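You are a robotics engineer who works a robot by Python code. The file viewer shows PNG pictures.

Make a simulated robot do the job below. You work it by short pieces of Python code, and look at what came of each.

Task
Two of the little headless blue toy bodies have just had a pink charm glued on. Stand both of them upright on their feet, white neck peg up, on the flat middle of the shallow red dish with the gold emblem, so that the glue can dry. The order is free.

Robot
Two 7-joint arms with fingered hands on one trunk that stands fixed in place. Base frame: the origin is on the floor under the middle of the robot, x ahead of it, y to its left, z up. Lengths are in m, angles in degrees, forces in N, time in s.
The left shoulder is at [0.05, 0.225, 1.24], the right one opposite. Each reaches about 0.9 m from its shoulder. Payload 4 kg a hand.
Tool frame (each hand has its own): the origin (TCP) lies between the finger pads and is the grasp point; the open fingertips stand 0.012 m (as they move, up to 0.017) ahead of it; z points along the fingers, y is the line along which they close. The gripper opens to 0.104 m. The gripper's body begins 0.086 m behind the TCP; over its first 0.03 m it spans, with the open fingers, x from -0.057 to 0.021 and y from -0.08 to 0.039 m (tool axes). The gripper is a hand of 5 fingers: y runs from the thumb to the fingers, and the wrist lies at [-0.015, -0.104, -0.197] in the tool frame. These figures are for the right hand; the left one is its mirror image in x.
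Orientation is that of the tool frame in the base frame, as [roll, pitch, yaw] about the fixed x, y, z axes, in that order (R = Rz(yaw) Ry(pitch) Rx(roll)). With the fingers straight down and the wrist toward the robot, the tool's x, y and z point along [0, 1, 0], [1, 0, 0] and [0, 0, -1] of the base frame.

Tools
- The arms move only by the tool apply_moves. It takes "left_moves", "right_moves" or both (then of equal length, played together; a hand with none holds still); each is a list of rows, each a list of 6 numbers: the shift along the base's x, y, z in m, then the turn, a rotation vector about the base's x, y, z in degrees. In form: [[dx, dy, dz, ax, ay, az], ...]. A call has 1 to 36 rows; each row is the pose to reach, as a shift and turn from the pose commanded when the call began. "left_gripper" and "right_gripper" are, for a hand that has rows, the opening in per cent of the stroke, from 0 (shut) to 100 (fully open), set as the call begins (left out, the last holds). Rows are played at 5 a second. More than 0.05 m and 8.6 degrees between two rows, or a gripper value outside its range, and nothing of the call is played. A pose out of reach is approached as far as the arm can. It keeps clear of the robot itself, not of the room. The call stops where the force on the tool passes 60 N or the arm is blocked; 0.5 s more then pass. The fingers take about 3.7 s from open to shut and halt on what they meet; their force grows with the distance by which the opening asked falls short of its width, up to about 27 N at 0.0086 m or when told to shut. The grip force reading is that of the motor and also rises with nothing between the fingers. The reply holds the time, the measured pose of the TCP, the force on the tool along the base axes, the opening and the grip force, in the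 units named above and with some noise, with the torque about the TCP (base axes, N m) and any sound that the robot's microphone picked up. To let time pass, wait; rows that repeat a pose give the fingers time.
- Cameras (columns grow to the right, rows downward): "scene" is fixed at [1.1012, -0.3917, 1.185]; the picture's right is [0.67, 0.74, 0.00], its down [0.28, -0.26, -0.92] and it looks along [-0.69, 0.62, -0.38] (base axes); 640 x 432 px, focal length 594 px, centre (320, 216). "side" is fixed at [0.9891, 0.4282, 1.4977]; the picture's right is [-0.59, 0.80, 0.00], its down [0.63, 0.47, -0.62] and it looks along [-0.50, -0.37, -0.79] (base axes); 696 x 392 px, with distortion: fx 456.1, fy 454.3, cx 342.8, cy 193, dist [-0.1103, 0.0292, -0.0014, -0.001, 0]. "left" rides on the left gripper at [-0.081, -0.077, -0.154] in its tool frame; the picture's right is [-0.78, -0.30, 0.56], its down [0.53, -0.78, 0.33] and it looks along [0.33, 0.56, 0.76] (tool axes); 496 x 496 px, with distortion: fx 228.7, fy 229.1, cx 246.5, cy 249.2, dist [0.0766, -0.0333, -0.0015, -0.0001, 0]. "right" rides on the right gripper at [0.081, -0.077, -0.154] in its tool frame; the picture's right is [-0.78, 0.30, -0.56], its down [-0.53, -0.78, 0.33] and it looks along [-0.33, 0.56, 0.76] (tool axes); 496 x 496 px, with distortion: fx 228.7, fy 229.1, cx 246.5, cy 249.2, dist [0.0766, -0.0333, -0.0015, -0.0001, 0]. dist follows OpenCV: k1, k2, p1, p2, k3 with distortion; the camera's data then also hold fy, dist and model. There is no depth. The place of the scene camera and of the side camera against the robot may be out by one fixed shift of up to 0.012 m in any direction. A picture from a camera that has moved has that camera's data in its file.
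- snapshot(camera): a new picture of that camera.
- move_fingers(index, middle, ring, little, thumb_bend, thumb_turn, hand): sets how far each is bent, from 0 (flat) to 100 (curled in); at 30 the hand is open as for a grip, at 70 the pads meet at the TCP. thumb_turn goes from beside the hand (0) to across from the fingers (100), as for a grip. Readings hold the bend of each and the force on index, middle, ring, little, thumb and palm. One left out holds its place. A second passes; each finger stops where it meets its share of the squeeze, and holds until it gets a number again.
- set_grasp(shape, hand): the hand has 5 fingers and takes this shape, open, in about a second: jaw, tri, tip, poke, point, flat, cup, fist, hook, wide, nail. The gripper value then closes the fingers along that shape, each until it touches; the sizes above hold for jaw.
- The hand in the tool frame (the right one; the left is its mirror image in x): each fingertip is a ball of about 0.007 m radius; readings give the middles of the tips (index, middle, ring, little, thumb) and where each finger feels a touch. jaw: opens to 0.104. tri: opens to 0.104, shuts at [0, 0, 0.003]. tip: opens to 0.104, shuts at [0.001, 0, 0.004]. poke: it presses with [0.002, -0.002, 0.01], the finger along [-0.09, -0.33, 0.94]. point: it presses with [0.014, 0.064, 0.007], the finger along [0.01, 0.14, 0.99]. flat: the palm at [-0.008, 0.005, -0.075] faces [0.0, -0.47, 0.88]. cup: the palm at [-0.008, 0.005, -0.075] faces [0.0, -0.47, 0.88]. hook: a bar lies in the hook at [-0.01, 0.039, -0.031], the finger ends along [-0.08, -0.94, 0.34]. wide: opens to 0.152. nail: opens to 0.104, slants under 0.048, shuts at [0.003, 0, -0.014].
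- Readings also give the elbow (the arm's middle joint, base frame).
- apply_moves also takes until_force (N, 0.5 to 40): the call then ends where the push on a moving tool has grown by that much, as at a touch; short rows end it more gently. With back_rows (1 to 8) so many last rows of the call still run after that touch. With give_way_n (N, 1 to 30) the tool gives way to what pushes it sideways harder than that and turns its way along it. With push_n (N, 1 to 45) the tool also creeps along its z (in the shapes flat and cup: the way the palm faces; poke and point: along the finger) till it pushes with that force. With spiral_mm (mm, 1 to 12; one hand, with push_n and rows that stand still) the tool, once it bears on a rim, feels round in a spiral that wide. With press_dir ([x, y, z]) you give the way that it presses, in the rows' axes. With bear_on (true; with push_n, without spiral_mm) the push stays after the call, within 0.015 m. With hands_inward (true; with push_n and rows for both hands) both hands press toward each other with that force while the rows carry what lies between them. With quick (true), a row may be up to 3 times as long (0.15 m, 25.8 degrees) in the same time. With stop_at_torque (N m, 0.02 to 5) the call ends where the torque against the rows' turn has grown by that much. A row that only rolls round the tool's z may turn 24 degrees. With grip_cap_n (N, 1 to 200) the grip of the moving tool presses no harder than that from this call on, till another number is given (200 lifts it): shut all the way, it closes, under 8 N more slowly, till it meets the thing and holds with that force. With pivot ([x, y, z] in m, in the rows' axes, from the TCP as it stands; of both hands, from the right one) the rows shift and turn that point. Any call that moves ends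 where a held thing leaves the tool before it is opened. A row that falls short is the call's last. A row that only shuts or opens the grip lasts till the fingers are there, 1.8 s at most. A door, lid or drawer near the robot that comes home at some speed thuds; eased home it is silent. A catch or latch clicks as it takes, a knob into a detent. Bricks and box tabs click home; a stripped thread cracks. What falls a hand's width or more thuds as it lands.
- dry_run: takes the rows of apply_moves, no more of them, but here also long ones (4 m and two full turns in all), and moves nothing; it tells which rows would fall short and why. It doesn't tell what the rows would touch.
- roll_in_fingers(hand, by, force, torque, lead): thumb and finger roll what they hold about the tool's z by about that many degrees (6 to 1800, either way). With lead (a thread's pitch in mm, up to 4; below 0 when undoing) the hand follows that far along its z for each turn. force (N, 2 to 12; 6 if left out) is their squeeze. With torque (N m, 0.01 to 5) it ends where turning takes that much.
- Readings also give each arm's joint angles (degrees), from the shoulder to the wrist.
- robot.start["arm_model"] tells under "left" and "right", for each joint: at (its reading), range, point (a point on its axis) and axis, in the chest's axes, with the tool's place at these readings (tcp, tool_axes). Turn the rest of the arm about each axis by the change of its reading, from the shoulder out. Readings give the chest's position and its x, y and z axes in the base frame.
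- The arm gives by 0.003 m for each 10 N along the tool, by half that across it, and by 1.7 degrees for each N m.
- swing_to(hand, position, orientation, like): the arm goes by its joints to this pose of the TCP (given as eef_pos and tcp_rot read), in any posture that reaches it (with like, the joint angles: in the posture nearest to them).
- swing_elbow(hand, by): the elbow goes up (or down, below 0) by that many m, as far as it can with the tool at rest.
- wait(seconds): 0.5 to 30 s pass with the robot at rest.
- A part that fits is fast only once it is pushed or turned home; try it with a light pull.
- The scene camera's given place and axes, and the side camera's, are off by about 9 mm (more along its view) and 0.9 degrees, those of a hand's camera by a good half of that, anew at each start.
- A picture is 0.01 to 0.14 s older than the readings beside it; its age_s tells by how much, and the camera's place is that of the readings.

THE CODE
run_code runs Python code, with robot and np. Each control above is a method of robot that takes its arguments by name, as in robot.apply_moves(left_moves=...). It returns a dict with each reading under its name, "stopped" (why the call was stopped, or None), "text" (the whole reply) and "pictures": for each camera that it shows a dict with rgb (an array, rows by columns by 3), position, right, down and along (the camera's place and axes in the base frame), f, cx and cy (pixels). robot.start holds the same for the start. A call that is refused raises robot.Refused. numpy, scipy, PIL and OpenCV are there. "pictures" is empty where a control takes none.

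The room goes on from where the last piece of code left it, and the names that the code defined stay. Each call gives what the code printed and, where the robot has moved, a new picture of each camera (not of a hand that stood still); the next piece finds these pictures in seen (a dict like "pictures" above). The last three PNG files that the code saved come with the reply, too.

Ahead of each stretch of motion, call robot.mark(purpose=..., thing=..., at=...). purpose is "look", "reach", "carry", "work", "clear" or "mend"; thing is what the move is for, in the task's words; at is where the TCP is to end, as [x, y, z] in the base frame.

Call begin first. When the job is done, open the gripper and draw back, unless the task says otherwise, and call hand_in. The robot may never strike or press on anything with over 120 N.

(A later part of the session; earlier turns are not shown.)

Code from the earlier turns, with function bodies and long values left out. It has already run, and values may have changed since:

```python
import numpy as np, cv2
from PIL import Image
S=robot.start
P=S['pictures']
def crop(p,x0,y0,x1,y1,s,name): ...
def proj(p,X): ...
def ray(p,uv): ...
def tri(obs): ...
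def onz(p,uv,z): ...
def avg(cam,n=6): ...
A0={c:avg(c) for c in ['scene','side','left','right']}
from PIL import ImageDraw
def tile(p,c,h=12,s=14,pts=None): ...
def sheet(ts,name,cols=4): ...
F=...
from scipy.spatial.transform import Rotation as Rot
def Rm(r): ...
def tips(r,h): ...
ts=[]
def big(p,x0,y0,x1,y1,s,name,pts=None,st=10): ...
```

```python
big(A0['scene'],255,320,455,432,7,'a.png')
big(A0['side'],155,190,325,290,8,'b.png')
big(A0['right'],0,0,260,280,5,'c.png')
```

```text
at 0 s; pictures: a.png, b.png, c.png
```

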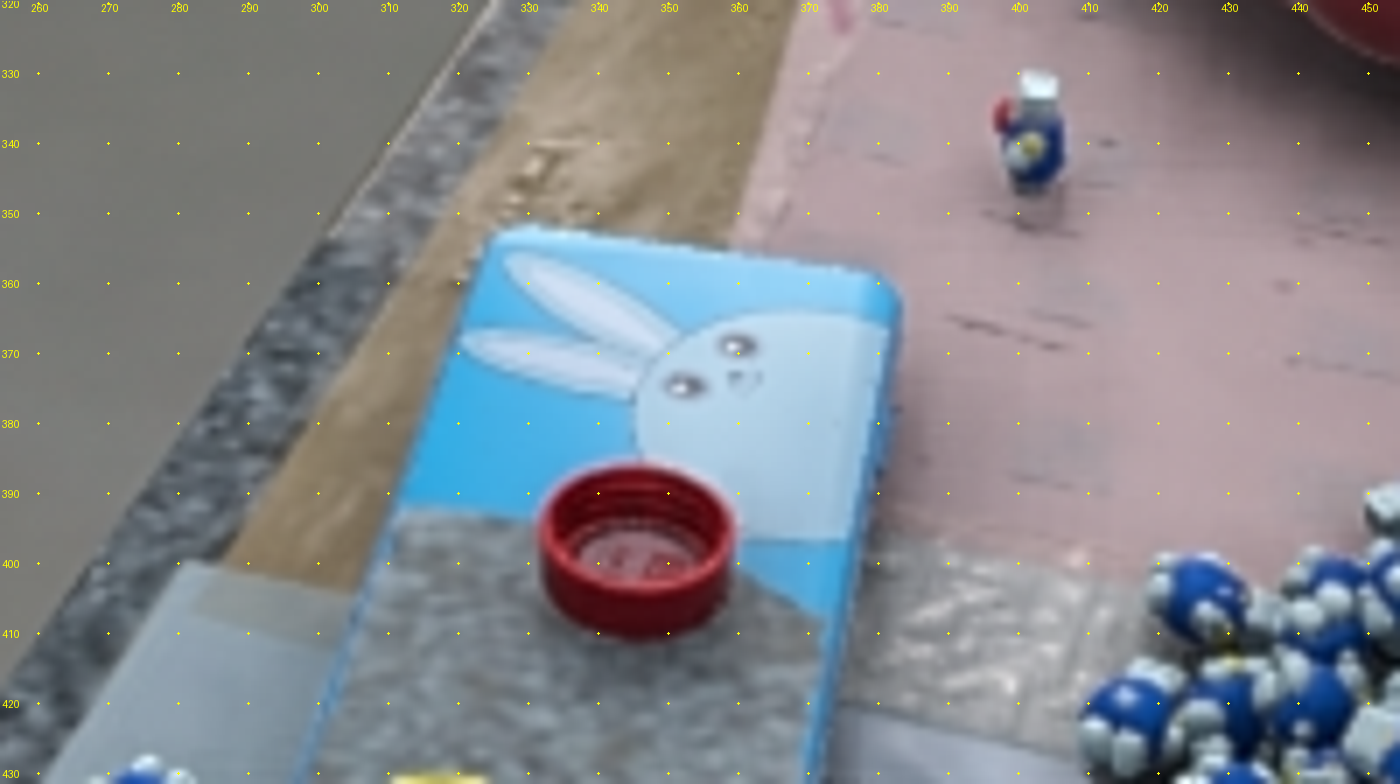

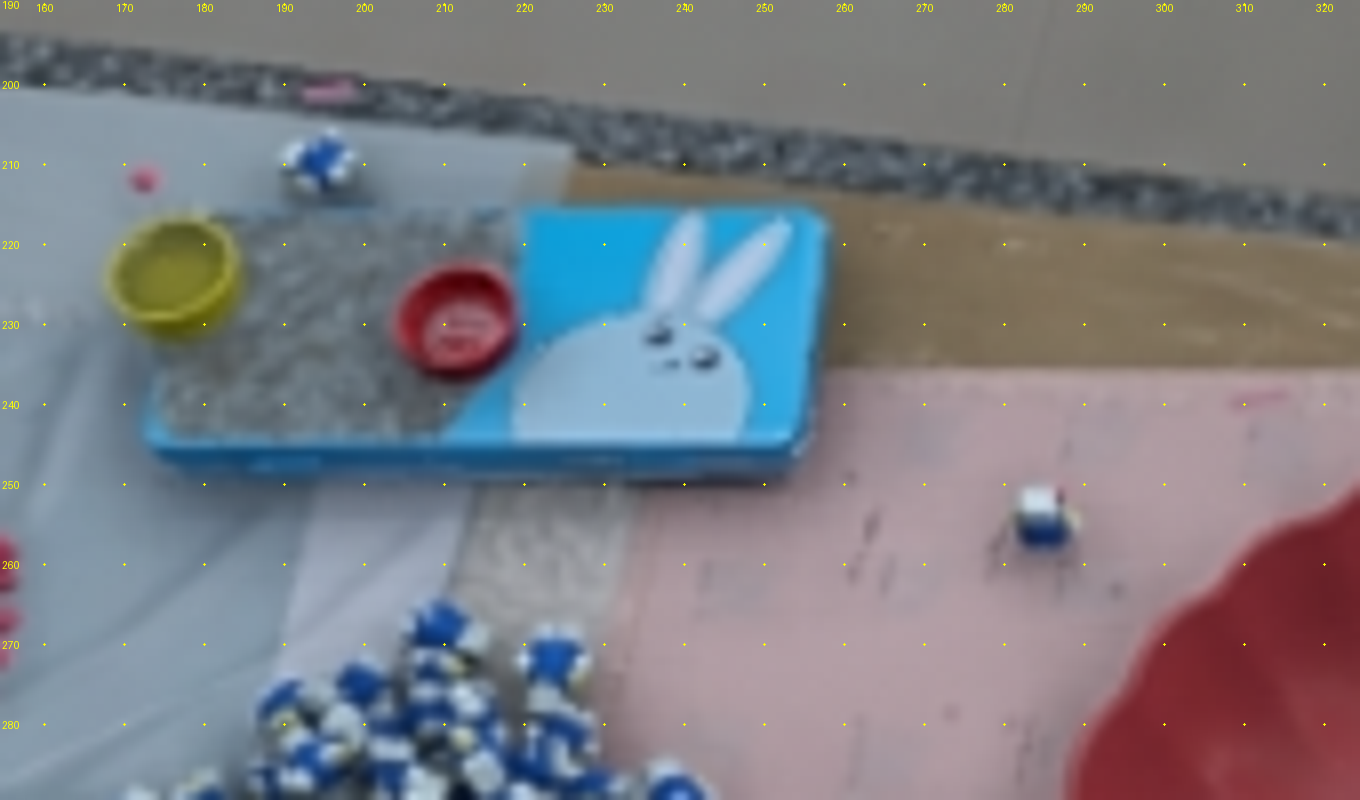

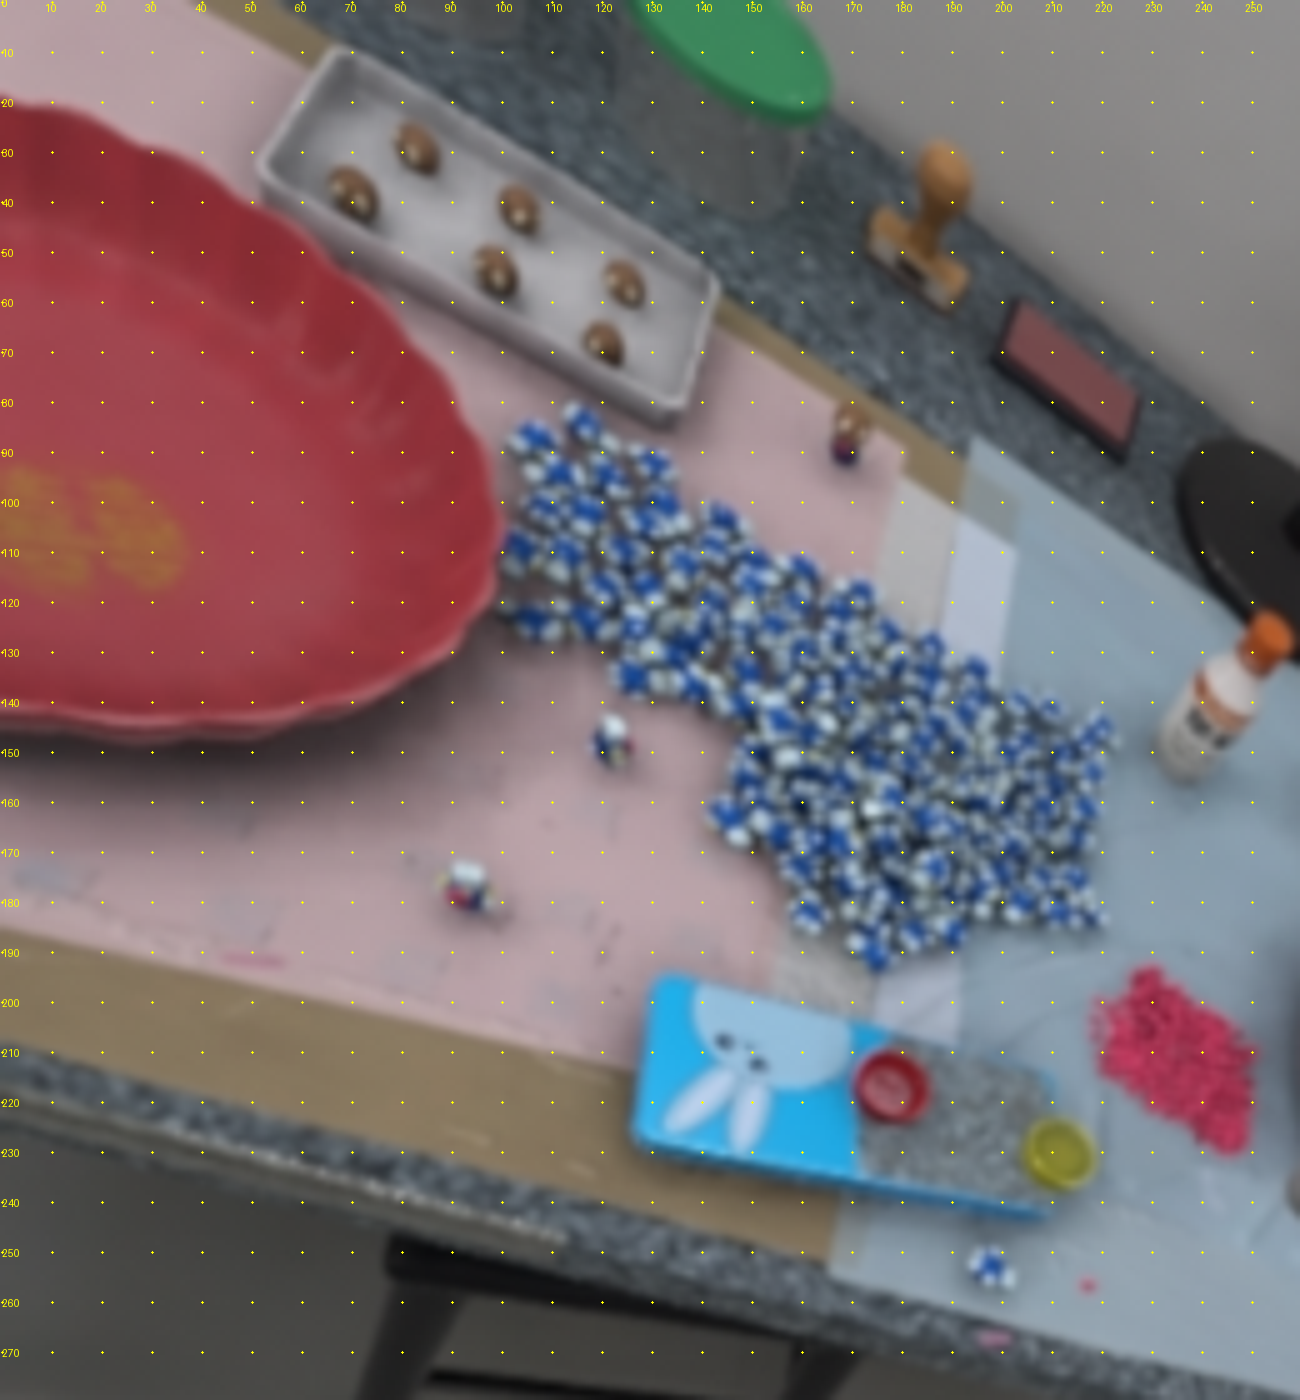

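```python
from scipy.optimize import least_squares
def px(x0,y0,s): return lambda X,Y:(x0+X/s-.5,y0+Y/s-.5)
r5=px(0,0,5);l4=px(246,0,4)
F={
'A':{'scene':(403,331.6),'side':(284.2,251.8),'right':(93,173.7),'left':(487.3,147.8)},
'B':{'scene':(472.2,357.1),'side':(261.4,292.6),'right':(122.4,144.5),'left':(435.2,119.2)},
'emb':{'scene':(481.5,306.5),'side':(347.5,305),'left':(367,202.3),'right':(17,106.5)},
'redcap':{'scene':(345.5,395.2),'side':(211.5,228.8),'right':(177.9,216.3)},
't17nl':{'scene':(417.3,215.3),'side':(515.4,250.5),'left':(302.7,401.9)},
't17fl':{'scene':(455.8,219.5),'side':(521.4,283.5)},
't17fr':{'scene':(451.5,240.5),'side':(467.5,281.6),'left':(310.5,319.1)},
't17nr':{'scene':(410.7,235.2),'side':(463.6,248.5),'left':(345.5,354.1)},
't18nl':{'scene':(471.7,225.2),'side':(514.4,298.8)},
't18fl':{'scene':(511.7,231.8),'side':(514.2,335.5),'left':(250.9,309.3)},
't18fr':{'side':(456.1,325.2),'left':(287.1,275.9)},
't18nr':{'side':(458.9,288.9),'left':(309.7,305.1)},
'eyeL':{'scene':(359.8,368.9),'side':(242.6,234.1),'right':(144.5,207.9)},
'eyeR':{'scene':(352.5,374.5),'side':(236.8,231.4),'right':(151.1,212.3)},
'tblue':{'scene':(281.2,399.5),'side':(226.3,207.8),'right':(165.5,254.1)},
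'tsmear':{'side':(312,239.6),'right':(50.1,191.7)},
'charm':{'side':(172.5,212.1),'right':(217.1,256.7)},
'tspot':{'scene':(412.5,339.9),'side':(294.1,263.1),'left':(465.8,165.8),'right':(81.5,171.5)},
'tblue2':{'right':r5(973,435),'left':l4(355,236)},
'knob':{'right':r5(945,176),'left':l4(174,212)},
}
for i,(a,b) in enumerate(zip([(417,148),(353,195),(519,210),(496,272),(623,284),(603,344)],[(149,594),(188,631),(190,539),(243,555),(245,479),(304,492)])):
    F['head%d'%i]={'right':r5(*a),'left':l4(*b)}
V={c:(c,A0[c]) for c in A0}   # view name -> (camera, picture)
tR,tL=tips(S,'right'),tips(S,'left')
K=[('right',tR[0],(263.5,237.5)),('right',tR[1],(276.2,246.6)),('right',tR[2],(290.8,253.8)),('right',tR[4],(227.5,371)),
('left',tL[0],(241.5,233)),('left',tL[1],(228.5,243)),('left',tL[2],(213.5,249.5)),('left',tL[4],(283,367)),
('scene',tR[4],(112,139.5)),('scene',tR[3],(146.5,148)),('scene',tR[2],(166,168)),('scene',tR[1],(183,168)),('scene',tL[4],(411,98.5)),('scene',tL[0],(478.5,109.5)),
('side',tR[4],(224.5,44.3)),('side',tR[0],(188,82.3)),('side',tR[1],(180,80.5)),('side',tL[0],(465.8,215.5)),('side',tL[1],(477.5,220.5)),('side',tL[2],(490,223.5)),('side',tL[3],(506,218))]
CAMS=['scene','side','left','right']
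def fix(p,c6):
    Rc=np.stack([p['right'],p['down'],p['along']],1)
    U,_,Vt=np.linalg.svd(Rc);Rc=U@Vt
    q=dict(p);q['position']=p['position']+Rc@c6[:3]
    Rn=Rc@Rot.from_rotvec(c6[3:]).as_matrix()
    q['right'],q['down'],q['along']=Rn.T
    return q
def BA(verbose=True):
    global CAL,PT,ZT,VF
    names=list(F)
    hv=[v for v in V if V[v][0] in('left','right')]
    X0=[tri([(V[c][1],uv) for c,uv in F[n].items()])[0] for n in names]
    n0=25+6*len(hv)
    x0=np.r_[np.zeros(24),0.75,np.zeros(6*len(hv)),np.ravel(X0)]
    def views(x):
        o={v:fix(p,x[6*CAMS.index(c):6*CAMS.index(c)+6]) for v,(c,p) in V.items()}
        for i,v in enumerate(hv): o[v]=fix(o[v],x[25+6*i:31+6*i])
        return o
    def res(x):
        C=views(x);r=[]
        for i,c in enumerate(CAMS):
            s=np.array([.009,.009,.012,.012,.012,.012]) if i<2 else np.array([.004,.004,.005,.007,.007,.007])
            r+=list(x[6*i:6*i+6]/s)
        r+=list(x[25:n0]/np.tile([.0004]*3+[.001]*3,len(hv)))
        for i,n in enumerate(names):
            X=x[n0+3*i:n0+3*i+3]
            for c,uv in F[n].items(): r+=list((proj(C[c],X)[0]-uv)/.4)
            if n[0]=='t': r.append((X[2]-x[24])/.0005)
        for c,X,uv in K: r+=list((proj(C[c],X)[0]-uv)/1.0)
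        return np.array(r)
    o=least_squares(res,x0,x_scale=.01,loss='soft_l1',f_scale=2)
    x=o.x;CAL={c:x[6*i:6*i+6] for i,c in enumerate(CAMS)};ZT=x[24]
    PT={n:x[n0+3*i:n0+3*i+3] for i,n in enumerate(names)};VF=views(x)
    sd=np.sqrt(np.diag(np.linalg.inv(o.jac.T@o.jac)))
    print('cost',o.cost,'n',len(o.fun),'ZT',ZT,sd[24])
    for c in CAMS: print(c,(CAL[c][:3]*1000).round(1),np.degrees(CAL[c][3:]).round(2))
    for i,n in enumerate(names):
        if verbose or n[0] in 'AB': print(n,PT[n].round(4),(sd[n0+3*i:n0+3*i+3]*1000).round(1),{c:(proj(VF[c],PT[n])[0]-uv).round(1).tolist() for c,uv in F[n].items()})
    if verbose:
        for c,X,uv in K: print(c,(proj(VF[c],X)[0]-uv).round(1),end='; ')
BA()
```

```text
cost 22.670070551255773 n 226 ZT 0.7501114680788312 0.0009771536466210537
scene [-12.4  12.4  -3.6] [ 0.26 -0.41 -0.82]
side [-1.1 -5.9  3.5] [-0.12 -0.09  0.59]
left [-5.3  2.5  1.2] [-0.07 -0.41  0.04]
right [-3.3 -2.5 -2.7] [ 0.2  -0.09 -0.16]
A [0.7048 0.0796 0.7712] [0.9 0.6 0.9] {'scene': [-0.0, -0.1], 'side': [0.0, 0.0], 'right': [0.1, -0.0], 'left': [0.0, 0.1]}
B [0.7909 0.1008 0.7709] [1.  0.7 1. ] {'scene': [0.1, 0.2], 'side': [0.2, -0.2], 'right': [-0.1, -0.0], 'left': [0.1, -0.1]}
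emb [0.7154 0.2302 0.7524] [0.9 0.8 1.1] {'scene': [-0.6, 0.4], 'side': [-0.4, -0.1], 'left': [-0.5, -0.1], 'right': [-0.1, -0.4]}
redcap [ 0.7514 -0.0616  0.7788] [1.  0.7 1. ] {'scene': [-0.1, -0.1], 'side': [0.1, 0.3], 'right': [0.2, 0.1]}
t17nl [0.4375 0.4279 0.75  ] [1.1 1.1 1.1] {'scene': [0.7, -0.2], 'side': [-0.1, 0.0], 'left': [0.3, 0.2]}
t17fl [0.497  0.4659 0.7501] [1.2 1.2 1.1] {'scene': [-0.1, -0.1], 'side': [-0.0, 0.1]}
t17fr [0.5507 0.3817 0.7501] [0.9 0.9 1. ] {'scene': [-0.2, 0.1], 'side': [-0.1, -0.0], 'left': [-0.3, -0.0]}
t17nr [0.4913 0.3439 0.7503] [0.9 0.8 1. ] {'scene': [-0.2, 0.2], 'side': [0.2, -0.0], 'left': [-0.0, -0.1]}
t18nl [0.5323 0.4673 0.7499] [1.1 1.2 1.1] {'scene': [0.2, -0.2], 'side': [-0.1, -0.2]}
t18fl [0.5968 0.4958 0.7502] [1.  1.2 1.1] {'scene': [-0.2, -0.1], 'side': [0.0, 0.2], 'left': [0.1, -0.0]}
t18fr [0.6373 0.4039 0.7502] [1.  1.  1.1] {'side': [-0.3, 0.0], 'left': [-0.2, 0.2]}
t18nr [0.573  0.3758 0.7502] [0.9 0.9 1.1] {'side': [-0.0, 0.1], 'left': [0.1, 0.1]}
eyeL [ 0.7214 -0.0108  0.7695] [0.9 0.7 1. ] {'scene': [0.0, -0.1], 'side': [0.0, 0.2], 'right': [0.1, 0.2]}
eyeR [ 0.7234 -0.024   0.7697] [1.  0.7 1. ] {'scene': [0.1, -0.1], 'side': [0.1, 0.1], 'right': [0.1, 0.3]}
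tblue [ 0.6872 -0.0944  0.7504] [1.  0.7 1. ] {'scene': [0.2, 0.2], 'side': [-0.0, -0.1], 'right': [-0.2, 0.3]}
tsmear [0.6437 0.095  0.75  ] [1.  0.8 1. ] {'side': [-0.0, -0.2], 'right': [0.0, -0.1]}
charm [ 0.7611 -0.176   0.7514] [1.2 1.1 1.6] {'side': [0.2, 0.1], 'right': [0.2, 0.0]}
tspot [0.7044 0.1005 0.7501] [0.9 0.7 1. ] {'scene': [0.3, -0.1], 'side': [0.0, 0.0], 'left': [0.2, 0.1], 'right': [0.1, 0.1]}
tblue2 [1.1179 0.1608 0.75  ] [3.  1.3 1.1] {'right': [0.1, -0.2], 'left': [0.2, 0.0]}
knob [1.1647 0.2434 0.8067] [4.  1.5 2.2] {'right': [0.0, -0.0], 'left': [0.0, 0.0]}
head0 [0.9422 0.3353 0.7613] [2.5 1.6 2.1] {'right': [-0.1, 0.2], 'left': [-0.1, -0.2]}
head1 [0.8989 0.3209 0.7601] [2.2 1.4 1.9] {'right': [-0.0, 0.0], 'left': [-0.0, -0.0]}
head2 [0.9619 0.3034 0.7611] [2.5 1.4 2. ] {'right': [-0.0, 0.0], 'left': [-0.0, -0.0]}
head3 [0.9261 0.2801 0.7605] [2.2 1.3 1.9] {'right': [0.0, -0.0], 'left': [0.0, 0.0]}
head4 [0.9786 0.2647 0.7607] [2.6 1.3 1.9] {'right': [0.0, -0.0], 'left': [0.0, 0.0]}
head5 [0.9405 0.2408 0.7619] [2.3 1.1 1.8] {'right': [-0.1, 0.1], 'left': [-0.1, -0.1]}
right [ 0.1 -0.6]; right [-1.  -0.4]; right [-0.3  0.5]; right [-0.1 -0.3]; left [0.3 0.7]; left [ 0.5 -0.1]; left [-0.2  0.2]; left [-0.1 -0.9]; scene [-0.6  0.4]; scene [0.1 0.8]; scene [-0.2 -0.8]; scene [-0.7 -0.8]; scene [0.5 0.3]; scene [0.3 0.7]; side [-0.8 -0.6]; side [-0.4 -0.4]; side [-0.  -0.1]; side [ 0.5 -0.3]; side [ 0.5 -0.5]; side [ 0.7 -0. ]; side [-0.1 -0.4];
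at 0 s; pictures: none, as the robot has not moved
```

```python
def topview(p,z,x0=.56,x1=.90,y0=-.02,y1=.40,res=.0005):
    xs=np.arange(x1,x0,-res);ys=np.arange(y1,y0,-res)
    Y,X=np.meshgrid(ys,xs)
    uv=proj(p,np.stack([X.ravel(),Y.ravel(),np.full(X.size,z)],1)).astype(np.float32)
    im=cv2.remap(p['rgb'],uv[:,0].reshape(X.shape),uv[:,1].reshape(X.shape),cv2.INTER_CUBIC)
    t=Image.fromarray(im);d=ImageDraw.Draw(t)
    st=.02 if res>=.0002 else .005
    for x in np.arange(np.ceil(x0/st)*st,x1,st):
        d.text((2,(x1-x)/res-5),'%.3f'%x,fill='yellow')
        for y in np.arange(np.ceil(y0/st)*st,y1,st):
            u,v=(y1-y)/res,(x1-x)/res;d.ellipse([u-1,v-1,u+1,v+1],fill='yellow')
            d.text((u-12,2),('%.3f'%y).replace('0.','.'),fill='yellow')
    return t
sheet([topview(VF['side'],.753),topview(VF['left'],.753)],'a.png',2)
# rim
def rimpts(p,box):
    im=p['rgb'].astype(float);m=((im[...,0]>1.6*im[...,1])).astype(np.uint8)
    mm=np.zeros_like(m);mm[box[1]:box[3],box[0]:box[2]]=1
    cs,_=cv2.findContours(m*mm,cv2.RETR_EXTERNAL,cv2.CHAIN_APPROX_NONE)
    return max(cs,key=cv2.contourArea)[:,0,:].astype(float)
rp={'side':rimpts(VF['side'],(280,240,435,385)),'left':rimpts(VF['left'],(278,125,450,270))}
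s_=rimpts(VF['scene'],(405,240,600,345));rp['scene']=s_[s_[:,1]<275+(s_[:,0]-410)*.12]
rays={c:np.array([ray(VF[c],u) for u in v]) for c,v in rp.items()}
def rr(x):
    o=[]
    for c,d in rays.items():
        Pp=VF[c]['position']+d*((x[2]-VF[c]['position'][2])/d[:,2])[:,None]
        o+=list(np.hypot(Pp[:,0]-x[0],Pp[:,1]-x[1])-x[3])
    return np.array(o)
o=least_squares(rr,[.72,.24,.79,.12]);DISH=o.x;print('rim',DISH,rr(o.x).std(),rr(o.x).max())
for n in 'AB': print(n,np.hypot(*(PT[n][:2]-DISH[:2]))-DISH[3],np.degrees(np.arctan2(*(DISH[:2]-PT[n][:2])[::-1])))
G={'Ach':{'scene':(397.7,336),'right':(91.1,178.9),'left':(490.5,154.3)},
'Bch':{'scene':(472,366.5),'side':(258.7,294.3),'right':(125,148.8)},
'AshR':{'scene':(401.8,340.3),'right':(97.2,177.7),'side':(281.5,254)},
'AshL':{'left':(483.7,156),'right':(88.2,175.4),'side':(288.2,254.3)},
'BshR':{'scene':(466.6,364),'right':(123,150.5),'left':(440,122)},
'BshL':{'side':(263.2,297.8),'left':(429.8,124),'scene':(477.5,363.5)}}
Q={}
for k,v in G.items():
    X,e=tri([(VF[c],uv) for c,uv in v.items()]);Q[k]=X;d=X-PT[k[0]]
    print(k,X.round(4),(d*1000).round(1),np.degrees(np.arctan2(d[1],d[0])).round(),e)
for n in 'AB':
    d=Q[n+'shL']-Q[n+'shR'];print(n,d,np.degrees(np.arctan2(d[1],d[0])))
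sheet([topview(VF[c],.771,PT[n][0]-.016,PT[n][0]+.016,PT[n][1]-.016,PT[n][1]+.016,.0001) for n in 'AB' for c in CAMS],'b.png')
```

```text
rim [0.72235525 0.25196364 0.78707916 0.119877  ] 0.00126256509059622 0.0038966214242223546
A 0.05334328033485995 84.16934970930285
B 0.046120236713453486 114.37440578301745
Ach [0.6989 0.0777 0.7627] [-5.8 -2.  -8.5] -161.0 [array([0.2, 0. ]), array([-0.2,  0.1]), array([ 0.1, -0.2])]
Bch [0.7944 0.0959 0.7626] [ 3.6 -4.9 -8.3] -54.0 [array([-0.4, -0.1]), array([0.2, 0.2]), array([ 0.2, -0.1])]
AshR [0.7082 0.0746 0.7628] [ 3.5 -5.  -8.4] -56.0 [array([ 0.1, -0.2]), array([-0. ,  0.1]), array([-0.1,  0.1])]
AshL [0.7008 0.0846 0.7623] [-3.9  4.9 -8.9] 129.0 [array([-0.5,  0.1]), array([0.1, 0.1]), array([-0.1, -0.2])]
BshR [0.788  0.0953 0.7625] [-2.8 -5.5 -8.4] -117.0 [array([-0. ,  0.1]), array([-0.1, -0.2]), array([ 0.1, -0. ])]
BshL [0.7947 0.1062 0.762 ] [ 3.9  5.4 -8.9] 54.0 [array([-0. ,  0.1]), array([-0.2, -0. ]), array([-0.4, -0.1])]
A [-0.00739495  0.00997314 -0.00050162] 126.55646209016075
B [ 0.00673353  0.01093388 -0.00044606] 58.373538997262514
at 0 s; pictures: a.png, b.png
```

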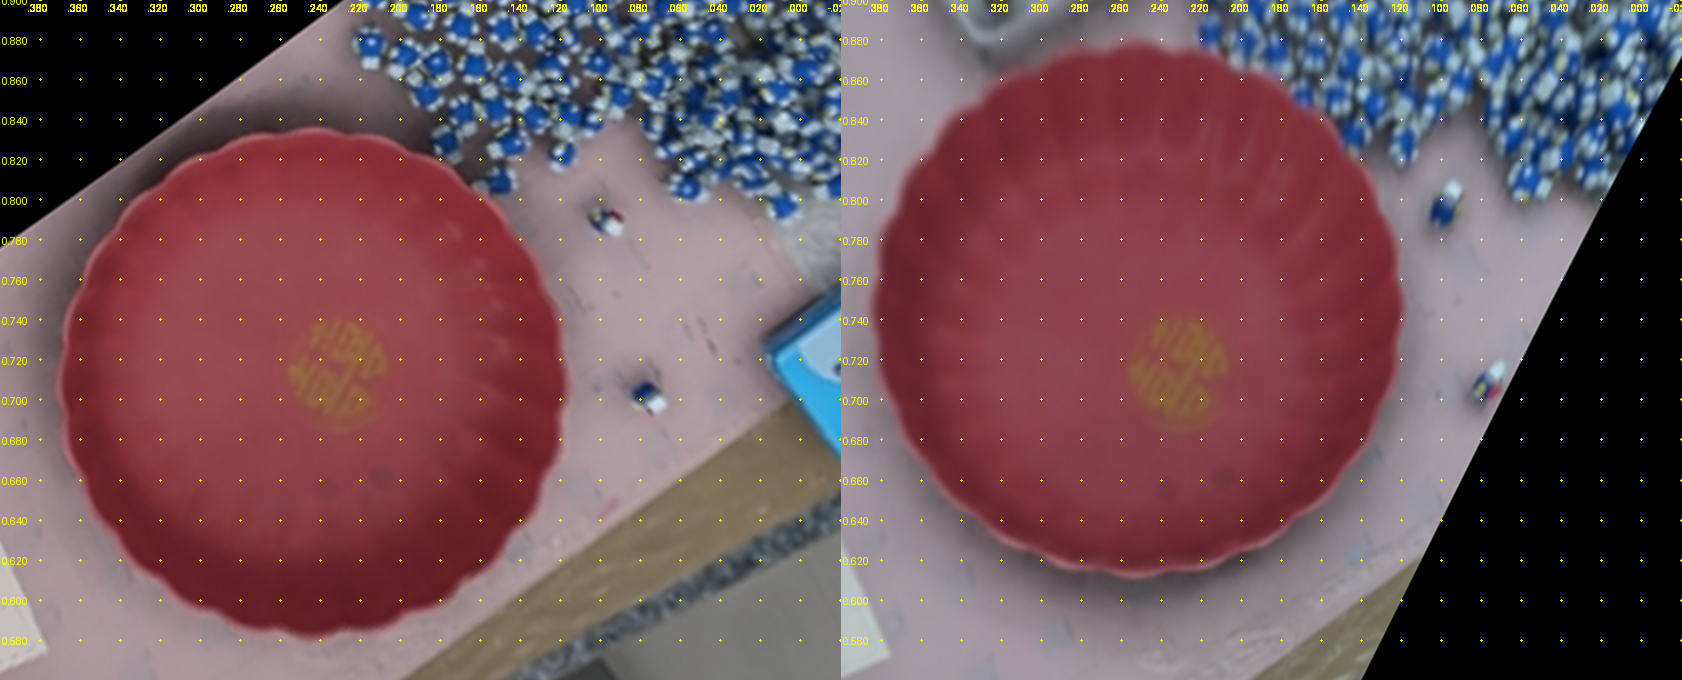

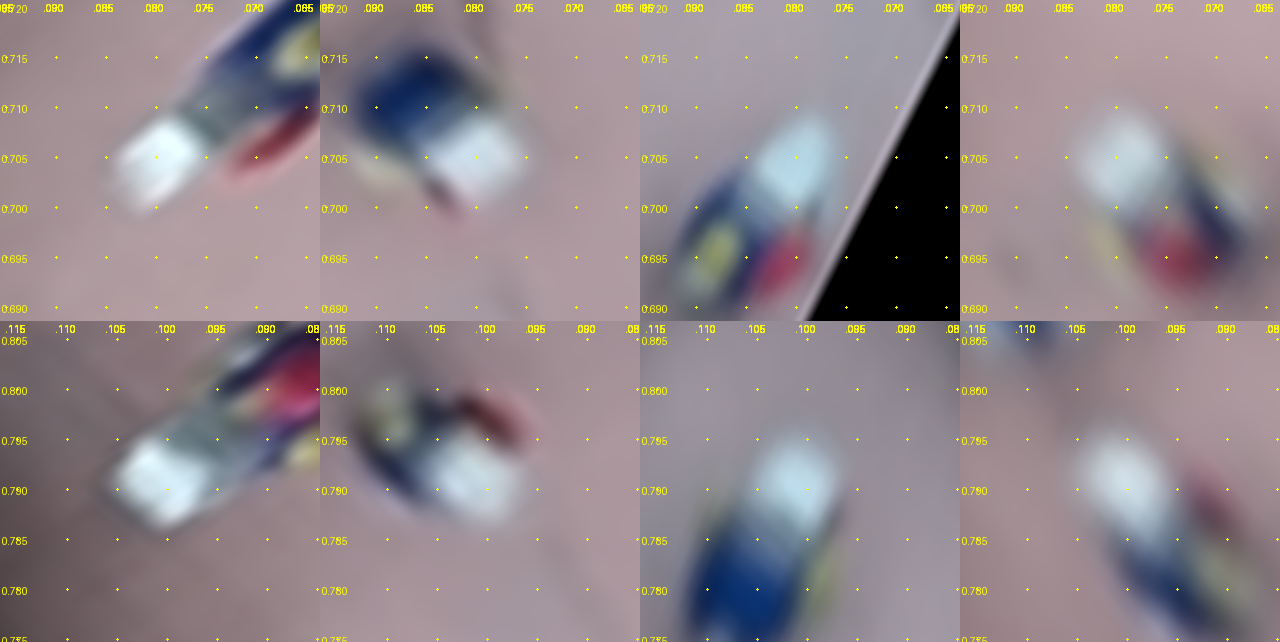

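```python
def ori(az,pitch=0,roll=0):
    # az: azimuth of tool y; pitch>0: fingers lean forward (y up); roll>0: fingers lean to +x
    R0=Rm([180,0,az+90])
    return R0@Rot.from_euler('x',-pitch,degrees=True).as_matrix()@Rot.from_euler('y',roll,degrees=True).as_matrix()
CP=np.array(S['left_eef_pos']);CR=Rm(S['left_tcp_rot'])
def row(p,R): return list(np.array(p)-CP)+list(Rot.from_matrix(R@CR.T).as_rotvec(degrees=True))
sh=np.array([.05,.225,1.24])
def wd(p,R): return np.linalg.norm(p+R@np.array([.015,-.104,-.197])-sh)
print(ori(-20,12,10).round(2))
for nm,az,pi,ro in [('A',-52,0,0),('A',-52,0,8),('B',-20,0,0),('B',-20,10,0),('B',-20,14,0),('B',-20,18,0),('B',-25,12,15),('B',-25,10,20),('B',-34,8,20),('B',-34,4,28),('B',-34,0,30)]:
    R=ori(az,pi,ro);p=PT[nm]-[0,0,.0025]-R[:,2]*.004
    r=robot.dry_run(left_moves=[row(p+[0,0,.05],R),row(p,R)])
    print(nm,az,pi,ro,round(wd(p,R),4),r['text'])
```

```text
[[ 0.3   0.92  0.25]
 [ 0.94 -0.33  0.09]
 [ 0.17  0.21 -0.96]]
A -52 0 0 0.6626 every row is in reach
left fingertips at the last pose, as now bent (base frame): [[0.735, 0.03, 0.77], [0.749, 0.04, 0.769], [0.763, 0.049, 0.773], [0.773, 0.061, 0.792], [0.668, 0.126, 0.771]]
A -52 0 8 0.6442 every row is in reach
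left fingertips at the last pose, as now bent (base frame): [[0.735, 0.03, 0.769], [0.749, 0.04, 0.771], [0.762, 0.049, 0.777], [0.77, 0.059, 0.798], [0.667, 0.126, 0.771]]
B -20 0 0 0.7064 left hand would fall short: row 1, 2 (row 1: the arm is stretched; short by 0.007 m and 0.0 degrees; no clear posture reaches the last pose from here)
left fingertips at the last pose, as now bent (base frame): [[0.843, 0.075, 0.77], [0.849, 0.091, 0.769], [0.856, 0.106, 0.773], [0.858, 0.122, 0.792], [0.735, 0.121, 0.771]]
B -20 10 0 0.6854 left hand would fall short: row 2 (row 2: the arm is stretched; short by 0.006 m and 0.0 degrees; no clear posture reaches the last pose from here)
left fingertips at the last pose, as now bent (base frame): [[0.842, 0.075, 0.78], [0.848, 0.091, 0.779], [0.854, 0.107, 0.783], [0.854, 0.123, 0.801], [0.735, 0.12, 0.76]]
B -20 14 0 0.6791 every row is in reach
left fingertips at the last pose, as now bent (base frame): [[0.841, 0.076, 0.784], [0.848, 0.091, 0.783], [0.853, 0.107, 0.787], [0.851, 0.124, 0.805], [0.736, 0.12, 0.756]]
B -20 18 0 0.6741 every row is in reach
left fingertips at the last pose, as now bent (base frame): [[0.84, 0.076, 0.788], [0.847, 0.092, 0.787], [0.852, 0.108, 0.791], [0.849, 0.125, 0.808], [0.737, 0.12, 0.752]]
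B -25 12 15 0.6737 every row is in reach
left fingertips at the last pose, as now bent (base frame): [[0.839, 0.071, 0.78], [0.846, 0.086, 0.784], [0.852, 0.1, 0.792], [0.849, 0.112, 0.813], [0.737, 0.124, 0.758]]
B -25 10 20 0.6753 every row is in reach
left fingertips at the last pose, as now bent (base frame): [[0.84, 0.071, 0.778], [0.846, 0.086, 0.783], [0.852, 0.099, 0.792], [0.849, 0.109, 0.815], [0.737, 0.124, 0.76]]
B -34 8 20 0.6774 every row is in reach
left fingertips at the last pose, as now bent (base frame): [[0.835, 0.063, 0.776], [0.844, 0.077, 0.781], [0.852, 0.089, 0.79], [0.851, 0.099, 0.813], [0.741, 0.133, 0.762]]
B -34 4 28 0.6793 every row is in reach
left fingertips at the last pose, as now bent (base frame): [[0.835, 0.063, 0.771], [0.844, 0.076, 0.778], [0.851, 0.087, 0.79], [0.85, 0.093, 0.813], [0.741, 0.132, 0.766]]
B -34 0 30 0.6857 left hand would fall short: row 2 (row 2: joint 4 at its end (1 is at the shoulder); short by 0.007 m and 0.0 degrees; no clear posture reaches the last pose from here)
left fingertips at the last pose, as now bent (base frame): [[0.835, 0.063, 0.767], [0.844, 0.075, 0.774], [0.852, 0.085, 0.786], [0.852, 0.09, 0.81], [0.74, 0.133, 0.771]]
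at 0 s; pictures: scene, side
```

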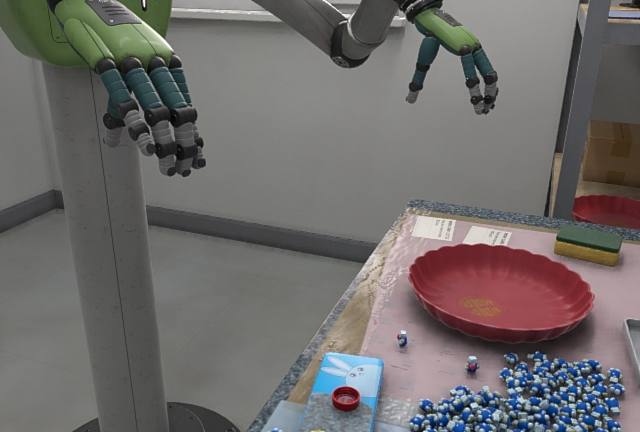

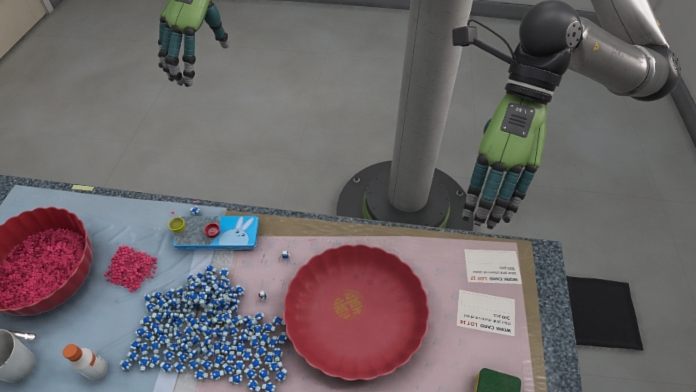

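```python
LOG=[]
def show(r):
    for k in ['stopped','clock','left_eef_pos','left_tcp_rot','left_wrist_force','left_grip_width','left_gripper_force','left_bend','left_finger forces','left_fingertips','left_joint angles']: print(k,r.get(k))
    print('tips',tips(r,'left').round(4).tolist())
    ex=[l for l in r['text'].split('\n') if not(l.startswith('right_') or l.split(':')[0] in S)]
    print(ex)
def path(ctrl,R,n):
    # bezier from the commanded pose through control points, eased
    from math import comb
    Pc=np.array([CP]+[np.array(c,float) for c in ctrl]);m=len(Pc)-1
    rv=Rot.from_matrix(R@CR.T).as_rotvec(degrees=True);rows=[]
    for i in range(1,n+1):
        s=.5-.5*np.cos(np.pi*i/n)
        p=sum(comb(m,k)*s**k*(1-s)**(m-k)*Pc[k] for k in range(m+1))
        rows.append([float(v) for v in list(p-CP)+list(rv*s)])
    return rows
def go(ctrl,R,n,**kw):
    global CP,CR,last
    rows=path(ctrl,R,n)
    last=robot.apply_moves(left_moves=rows,**kw);LOG.append(last)
    if last['stopped'] is None: CP=np.array(ctrl[-1],float);CR=R
    else: CP=np.array(last['left_eef_pos']);CR=Rm(last['left_tcp_rot'])
    show(last);return last
RA=ori(-52)
gA=np.array([PT['A'][0],PT['A'][1],.773])
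robot.mark(purpose='reach',thing='first blue toy body with a pink charm',at=gA.tolist())
r=robot.set_grasp(shape='tip',hand='left');show(r);LOG.append(r)
hA=gA+[0,0,.04]
rows=path([gA+[0,0,.14],hA],RA,18)
print(np.linalg.norm(np.diff(np.array(rows)[:,:3],axis=0),axis=1).max())
d=robot.dry_run(left_moves=rows)['text'];print(d)
if d.startswith('every'): r=go([gA+[0,0,.14],hA],RA,18,left_gripper=20)
```

```text
stopped None
clock 0.9
left_eef_pos [0.5409, 0.3425, 0.9928]
left_tcp_rot [180.0, 0.0, 101.1]
left_wrist_force [-0.1, -0.4, 0.2]
left_grip_width 0.1032
left_gripper_force 0.1
left_bend [31.0, 90.0, 92.0, 92.0, 30.0, 97.0]
left_finger forces [0.0, 0.1, 0.1, 0.0, 0.0, 0.1]
left_fingertips [[-0.0011, 0.0582, 0.003], [0.0095, -0.0036, -0.0423], [0.0251, -0.0081, -0.0501], [0.0356, -0.009, -0.0549], [-0.0002, -0.0592, 0.0025]]
left_joint angles [28.1, 48.1, -16.4, 114.1, 35.9, -90.5, 37.6]
tips [[0.5982, 0.3526, 0.9898], [0.5355, 0.3511, 1.0351], [0.5281, 0.3656, 1.0429], [0.5252, 0.3757, 1.0477], [0.4828, 0.3309, 0.9903]]
[]
0.03730257472180875
every row is in reach
left fingertips at the last pose, as now bent (base frame): [[0.739, 0.033, 0.81], [0.709, 0.088, 0.856], [0.719, 0.101, 0.863], [0.726, 0.109, 0.868], [0.668, 0.126, 0.811]]
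stopped None
clock 4.9
left_eef_pos [0.7044, 0.0787, 0.8129]
left_tcp_rot [179.9, -0.2, 38.0]
left_wrist_force [-0.4, 0.0, -0.6]
left_grip_width 0.0191
left_gripper_force 0.0
left_bend [62.0, 93.0, 95.0, 96.0, 64.0, 100.0]
left_finger forces [0.0, 0.0, 0.0, 0.0, 0.1, 0.0]
left_fingertips [[-0.0009, 0.0171, 0.004], [0.0087, -0.004, -0.0473], [0.0246, -0.0071, -0.0555], [0.0373, -0.008, -0.062], [-0.0001, -0.0183, 0.0036]]
left_joint angles [52.7, 9.2, -40.0, 44.4, 58.6, -57.0, -40.0]
tips [[0.7142, 0.0647, 0.8089], [0.7086, 0.0872, 0.8602], [0.7192, 0.0994, 0.8685], [0.7286, 0.1079, 0.875], [0.6931, 0.0931, 0.8093]]
["left joints allow a turn about the tool's z of: [20.0, -110.0]"]
at 5 s; pictures: scene, left, side
```

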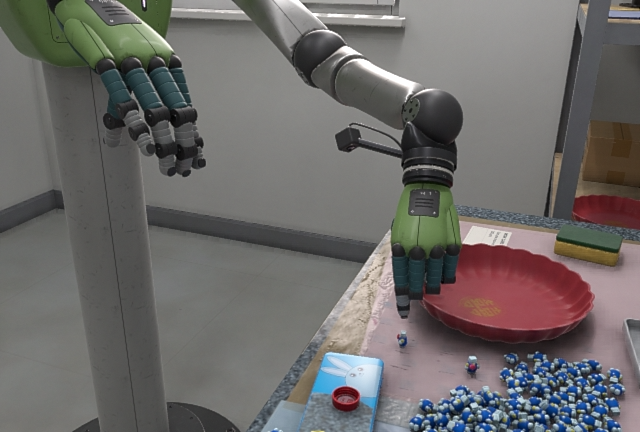

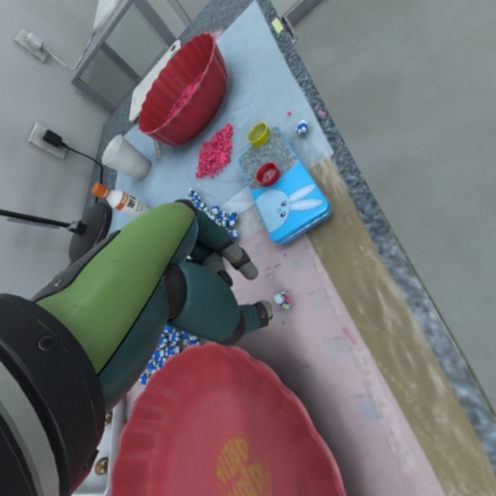

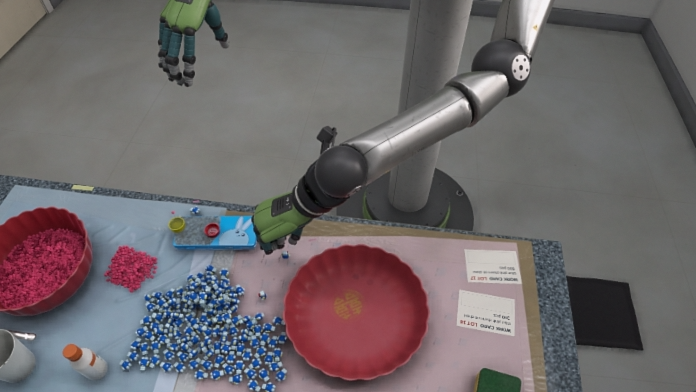

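```python
def circ(p,X,r=.007,n=16):
    d=X-p['position'];d/=np.linalg.norm(d);a=np.cross(d,[0,0,1.]);a/=np.linalg.norm(a);b=np.cross(d,a)
    return proj(p,np.array([X+r*(np.cos(t)*a+np.sin(t)*b) for t in np.linspace(0,2*np.pi,n,endpoint=False)]))
def look(n=6):
    raw={c:avg(c,n) for c in ['scene','side','left']}
    return raw,{c:fix(p,CAL[c]) for c,p in raw.items()}
A1,C1=look()
T=tips(last,'left')
def ov(p,T,extra=()): 
    return np.vstack([circ(p,T[0]),circ(p,T[4],.008),proj(p,T[[0,4]])]+[proj(p,e) for e in extra])
big(C1['left'],215,235,315,335,11,'a.png',pts=ov(C1['left'],T,[PT['A'],Q['Ach'],Q['AshL'],Q['AshR']]),st=5)
big(C1['scene'],375,285,435,355,14,'b.png',pts=ov(C1['scene'],T,[PT['A']]),st=5)
big(C1['left'],200,90,400,496,3,'c.png',pts=proj(C1['left'],np.array(list(PT.values()))))
for n in ['A','emb','redcap','eyeL','eyeR','tblue','tsmear','charm']: print(n,proj(C1['left'],PT[n]).round(1))
print(proj(C1['left'],T[[0,4]]),proj(C1['scene'],T[[0,4]]))
```

```text
A [[278.2 298.2]]
emb [[241.1 473.9]]
redcap [[266.9 171.9]]
eyeL [[283.5 213.5]]
eyeR [[284.4 202.7]]
tblue [[334.1 152. ]]
tsmear [[350.6 335.5]]
charm [[289.7 112. ]]
[[252.43061881 271.5854805 ]
 [265.18485297 309.74606766]] [[402.61575486 312.16956316]
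 [405.0244814  297.01333297]]
at 5 s; pictures: a.png, b.png, c.png
```

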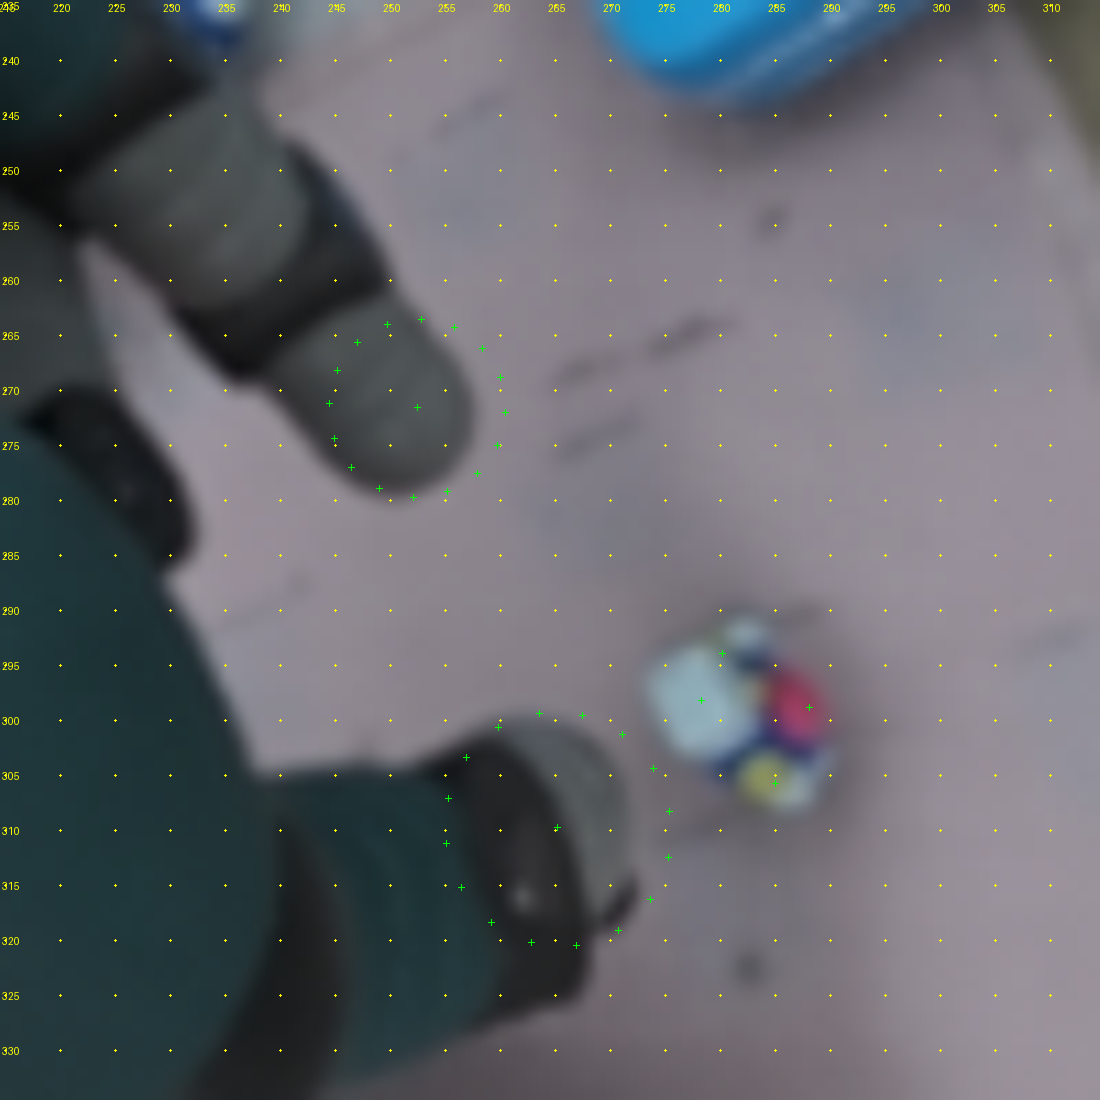

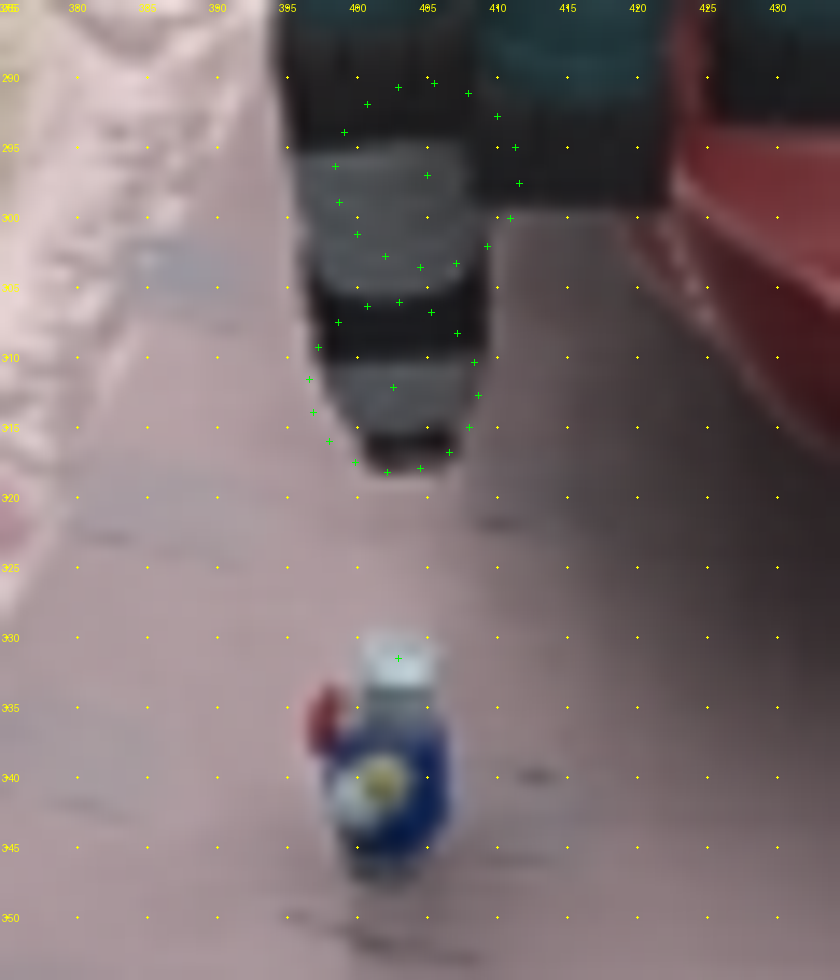

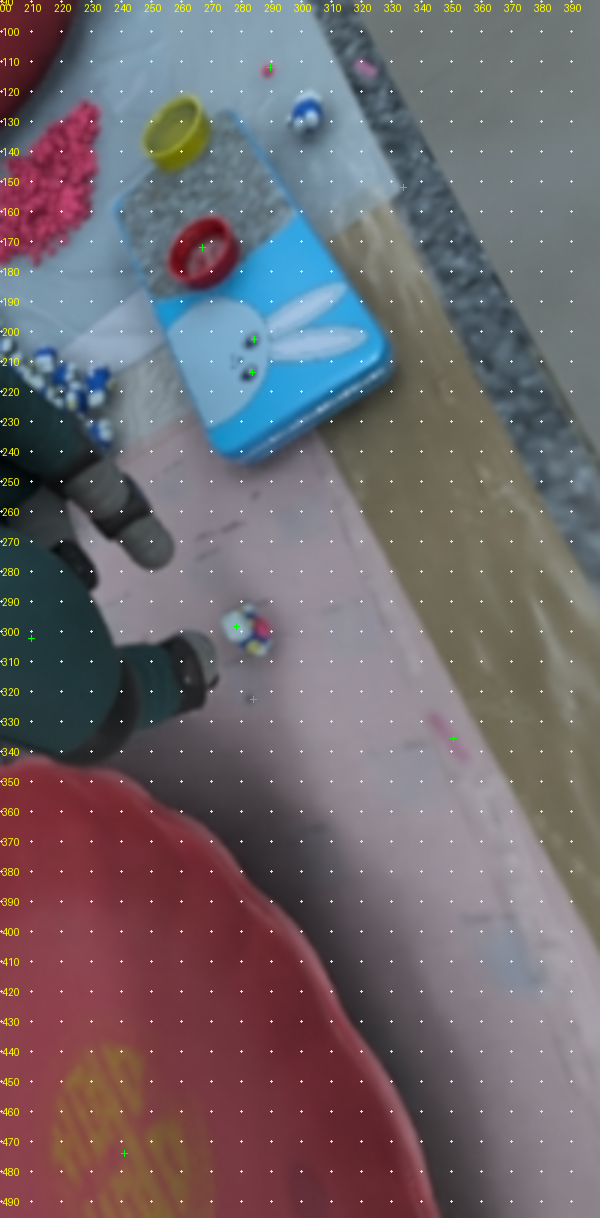

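```python
ns=['redcap','eyeL','tblue','tsmear','charm','tspot','A','emb']
sheet([tile(C1['left'],proj(C1['left'],PT[n])[0],h=16,s=11) for n in ns],'a.png')
print(A1['left']['position'],A1['left']['along'])
def campose(p):
    # TCP pose from the (averaged) hand camera's nominal pose
    Rc=np.stack([p['right'],p['down'],p['along']],1);U,_,Vt=np.linalg.svd(Rc);Rc=U@Vt
    R=Rc@RTC.T;return p['position']-R@PTC,R
p0=P['left'];R0=Rm(S['left_tcp_rot'])
RTC=R0.T@np.stack([p0['right'],p0['down'],p0['along']],1);PTC=R0.T@(p0['position']-S['left_eef_pos']);print(PTC)
for i in range(3):
    p,R=campose(robot.snapshot(camera='left')['pictures']['left']);print(p,Rot.from_matrix(R).as_euler('xyz',degrees=True))
print(robot.snapshot(camera='left').keys())
print(robot.dry_run(left_moves=[[0]*6]))
```

```text
[0.5921 0.0898 0.9679] [ 0.6086 -0.2315 -0.7589]
[-0.08257778 -0.07829508 -0.1555    ]
[0.70615634 0.07905349 0.81296579] [179.84880691  -0.24421167  38.0153285 ]
[0.70615634 0.07905349 0.81296579] [179.84880691  -0.24421167  38.0153285 ]
[0.70615634 0.07905349 0.81296579] [179.84880691  -0.24421167  38.0153285 ]
dict_keys(['stopped', 'text', 'taken', 'pictures'])
{'stopped': None, 'text': 'every row is in reach\nleft fingertips at the last pose, as now bent (base frame): [[0.714, 0.065, 0.809], [0.709, 0.088, 0.86], [0.719, 0.1, 0.868], [0.728, 0.108, 0.875], [0.693, 0.093, 0.81]]', 'every row is in reach': '', 'left fingertips at the last pose, as now bent (base frame)': [[0.714, 0.065, 0.809], [0.709, 0.088, 0.86], [0.719, 0.1, 0.868], [0.728, 0.108, 0.875], [0.693, 0.093, 0.81]], 'pictures': {}}
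at 5 s; pictures: scene, side, a.png
```

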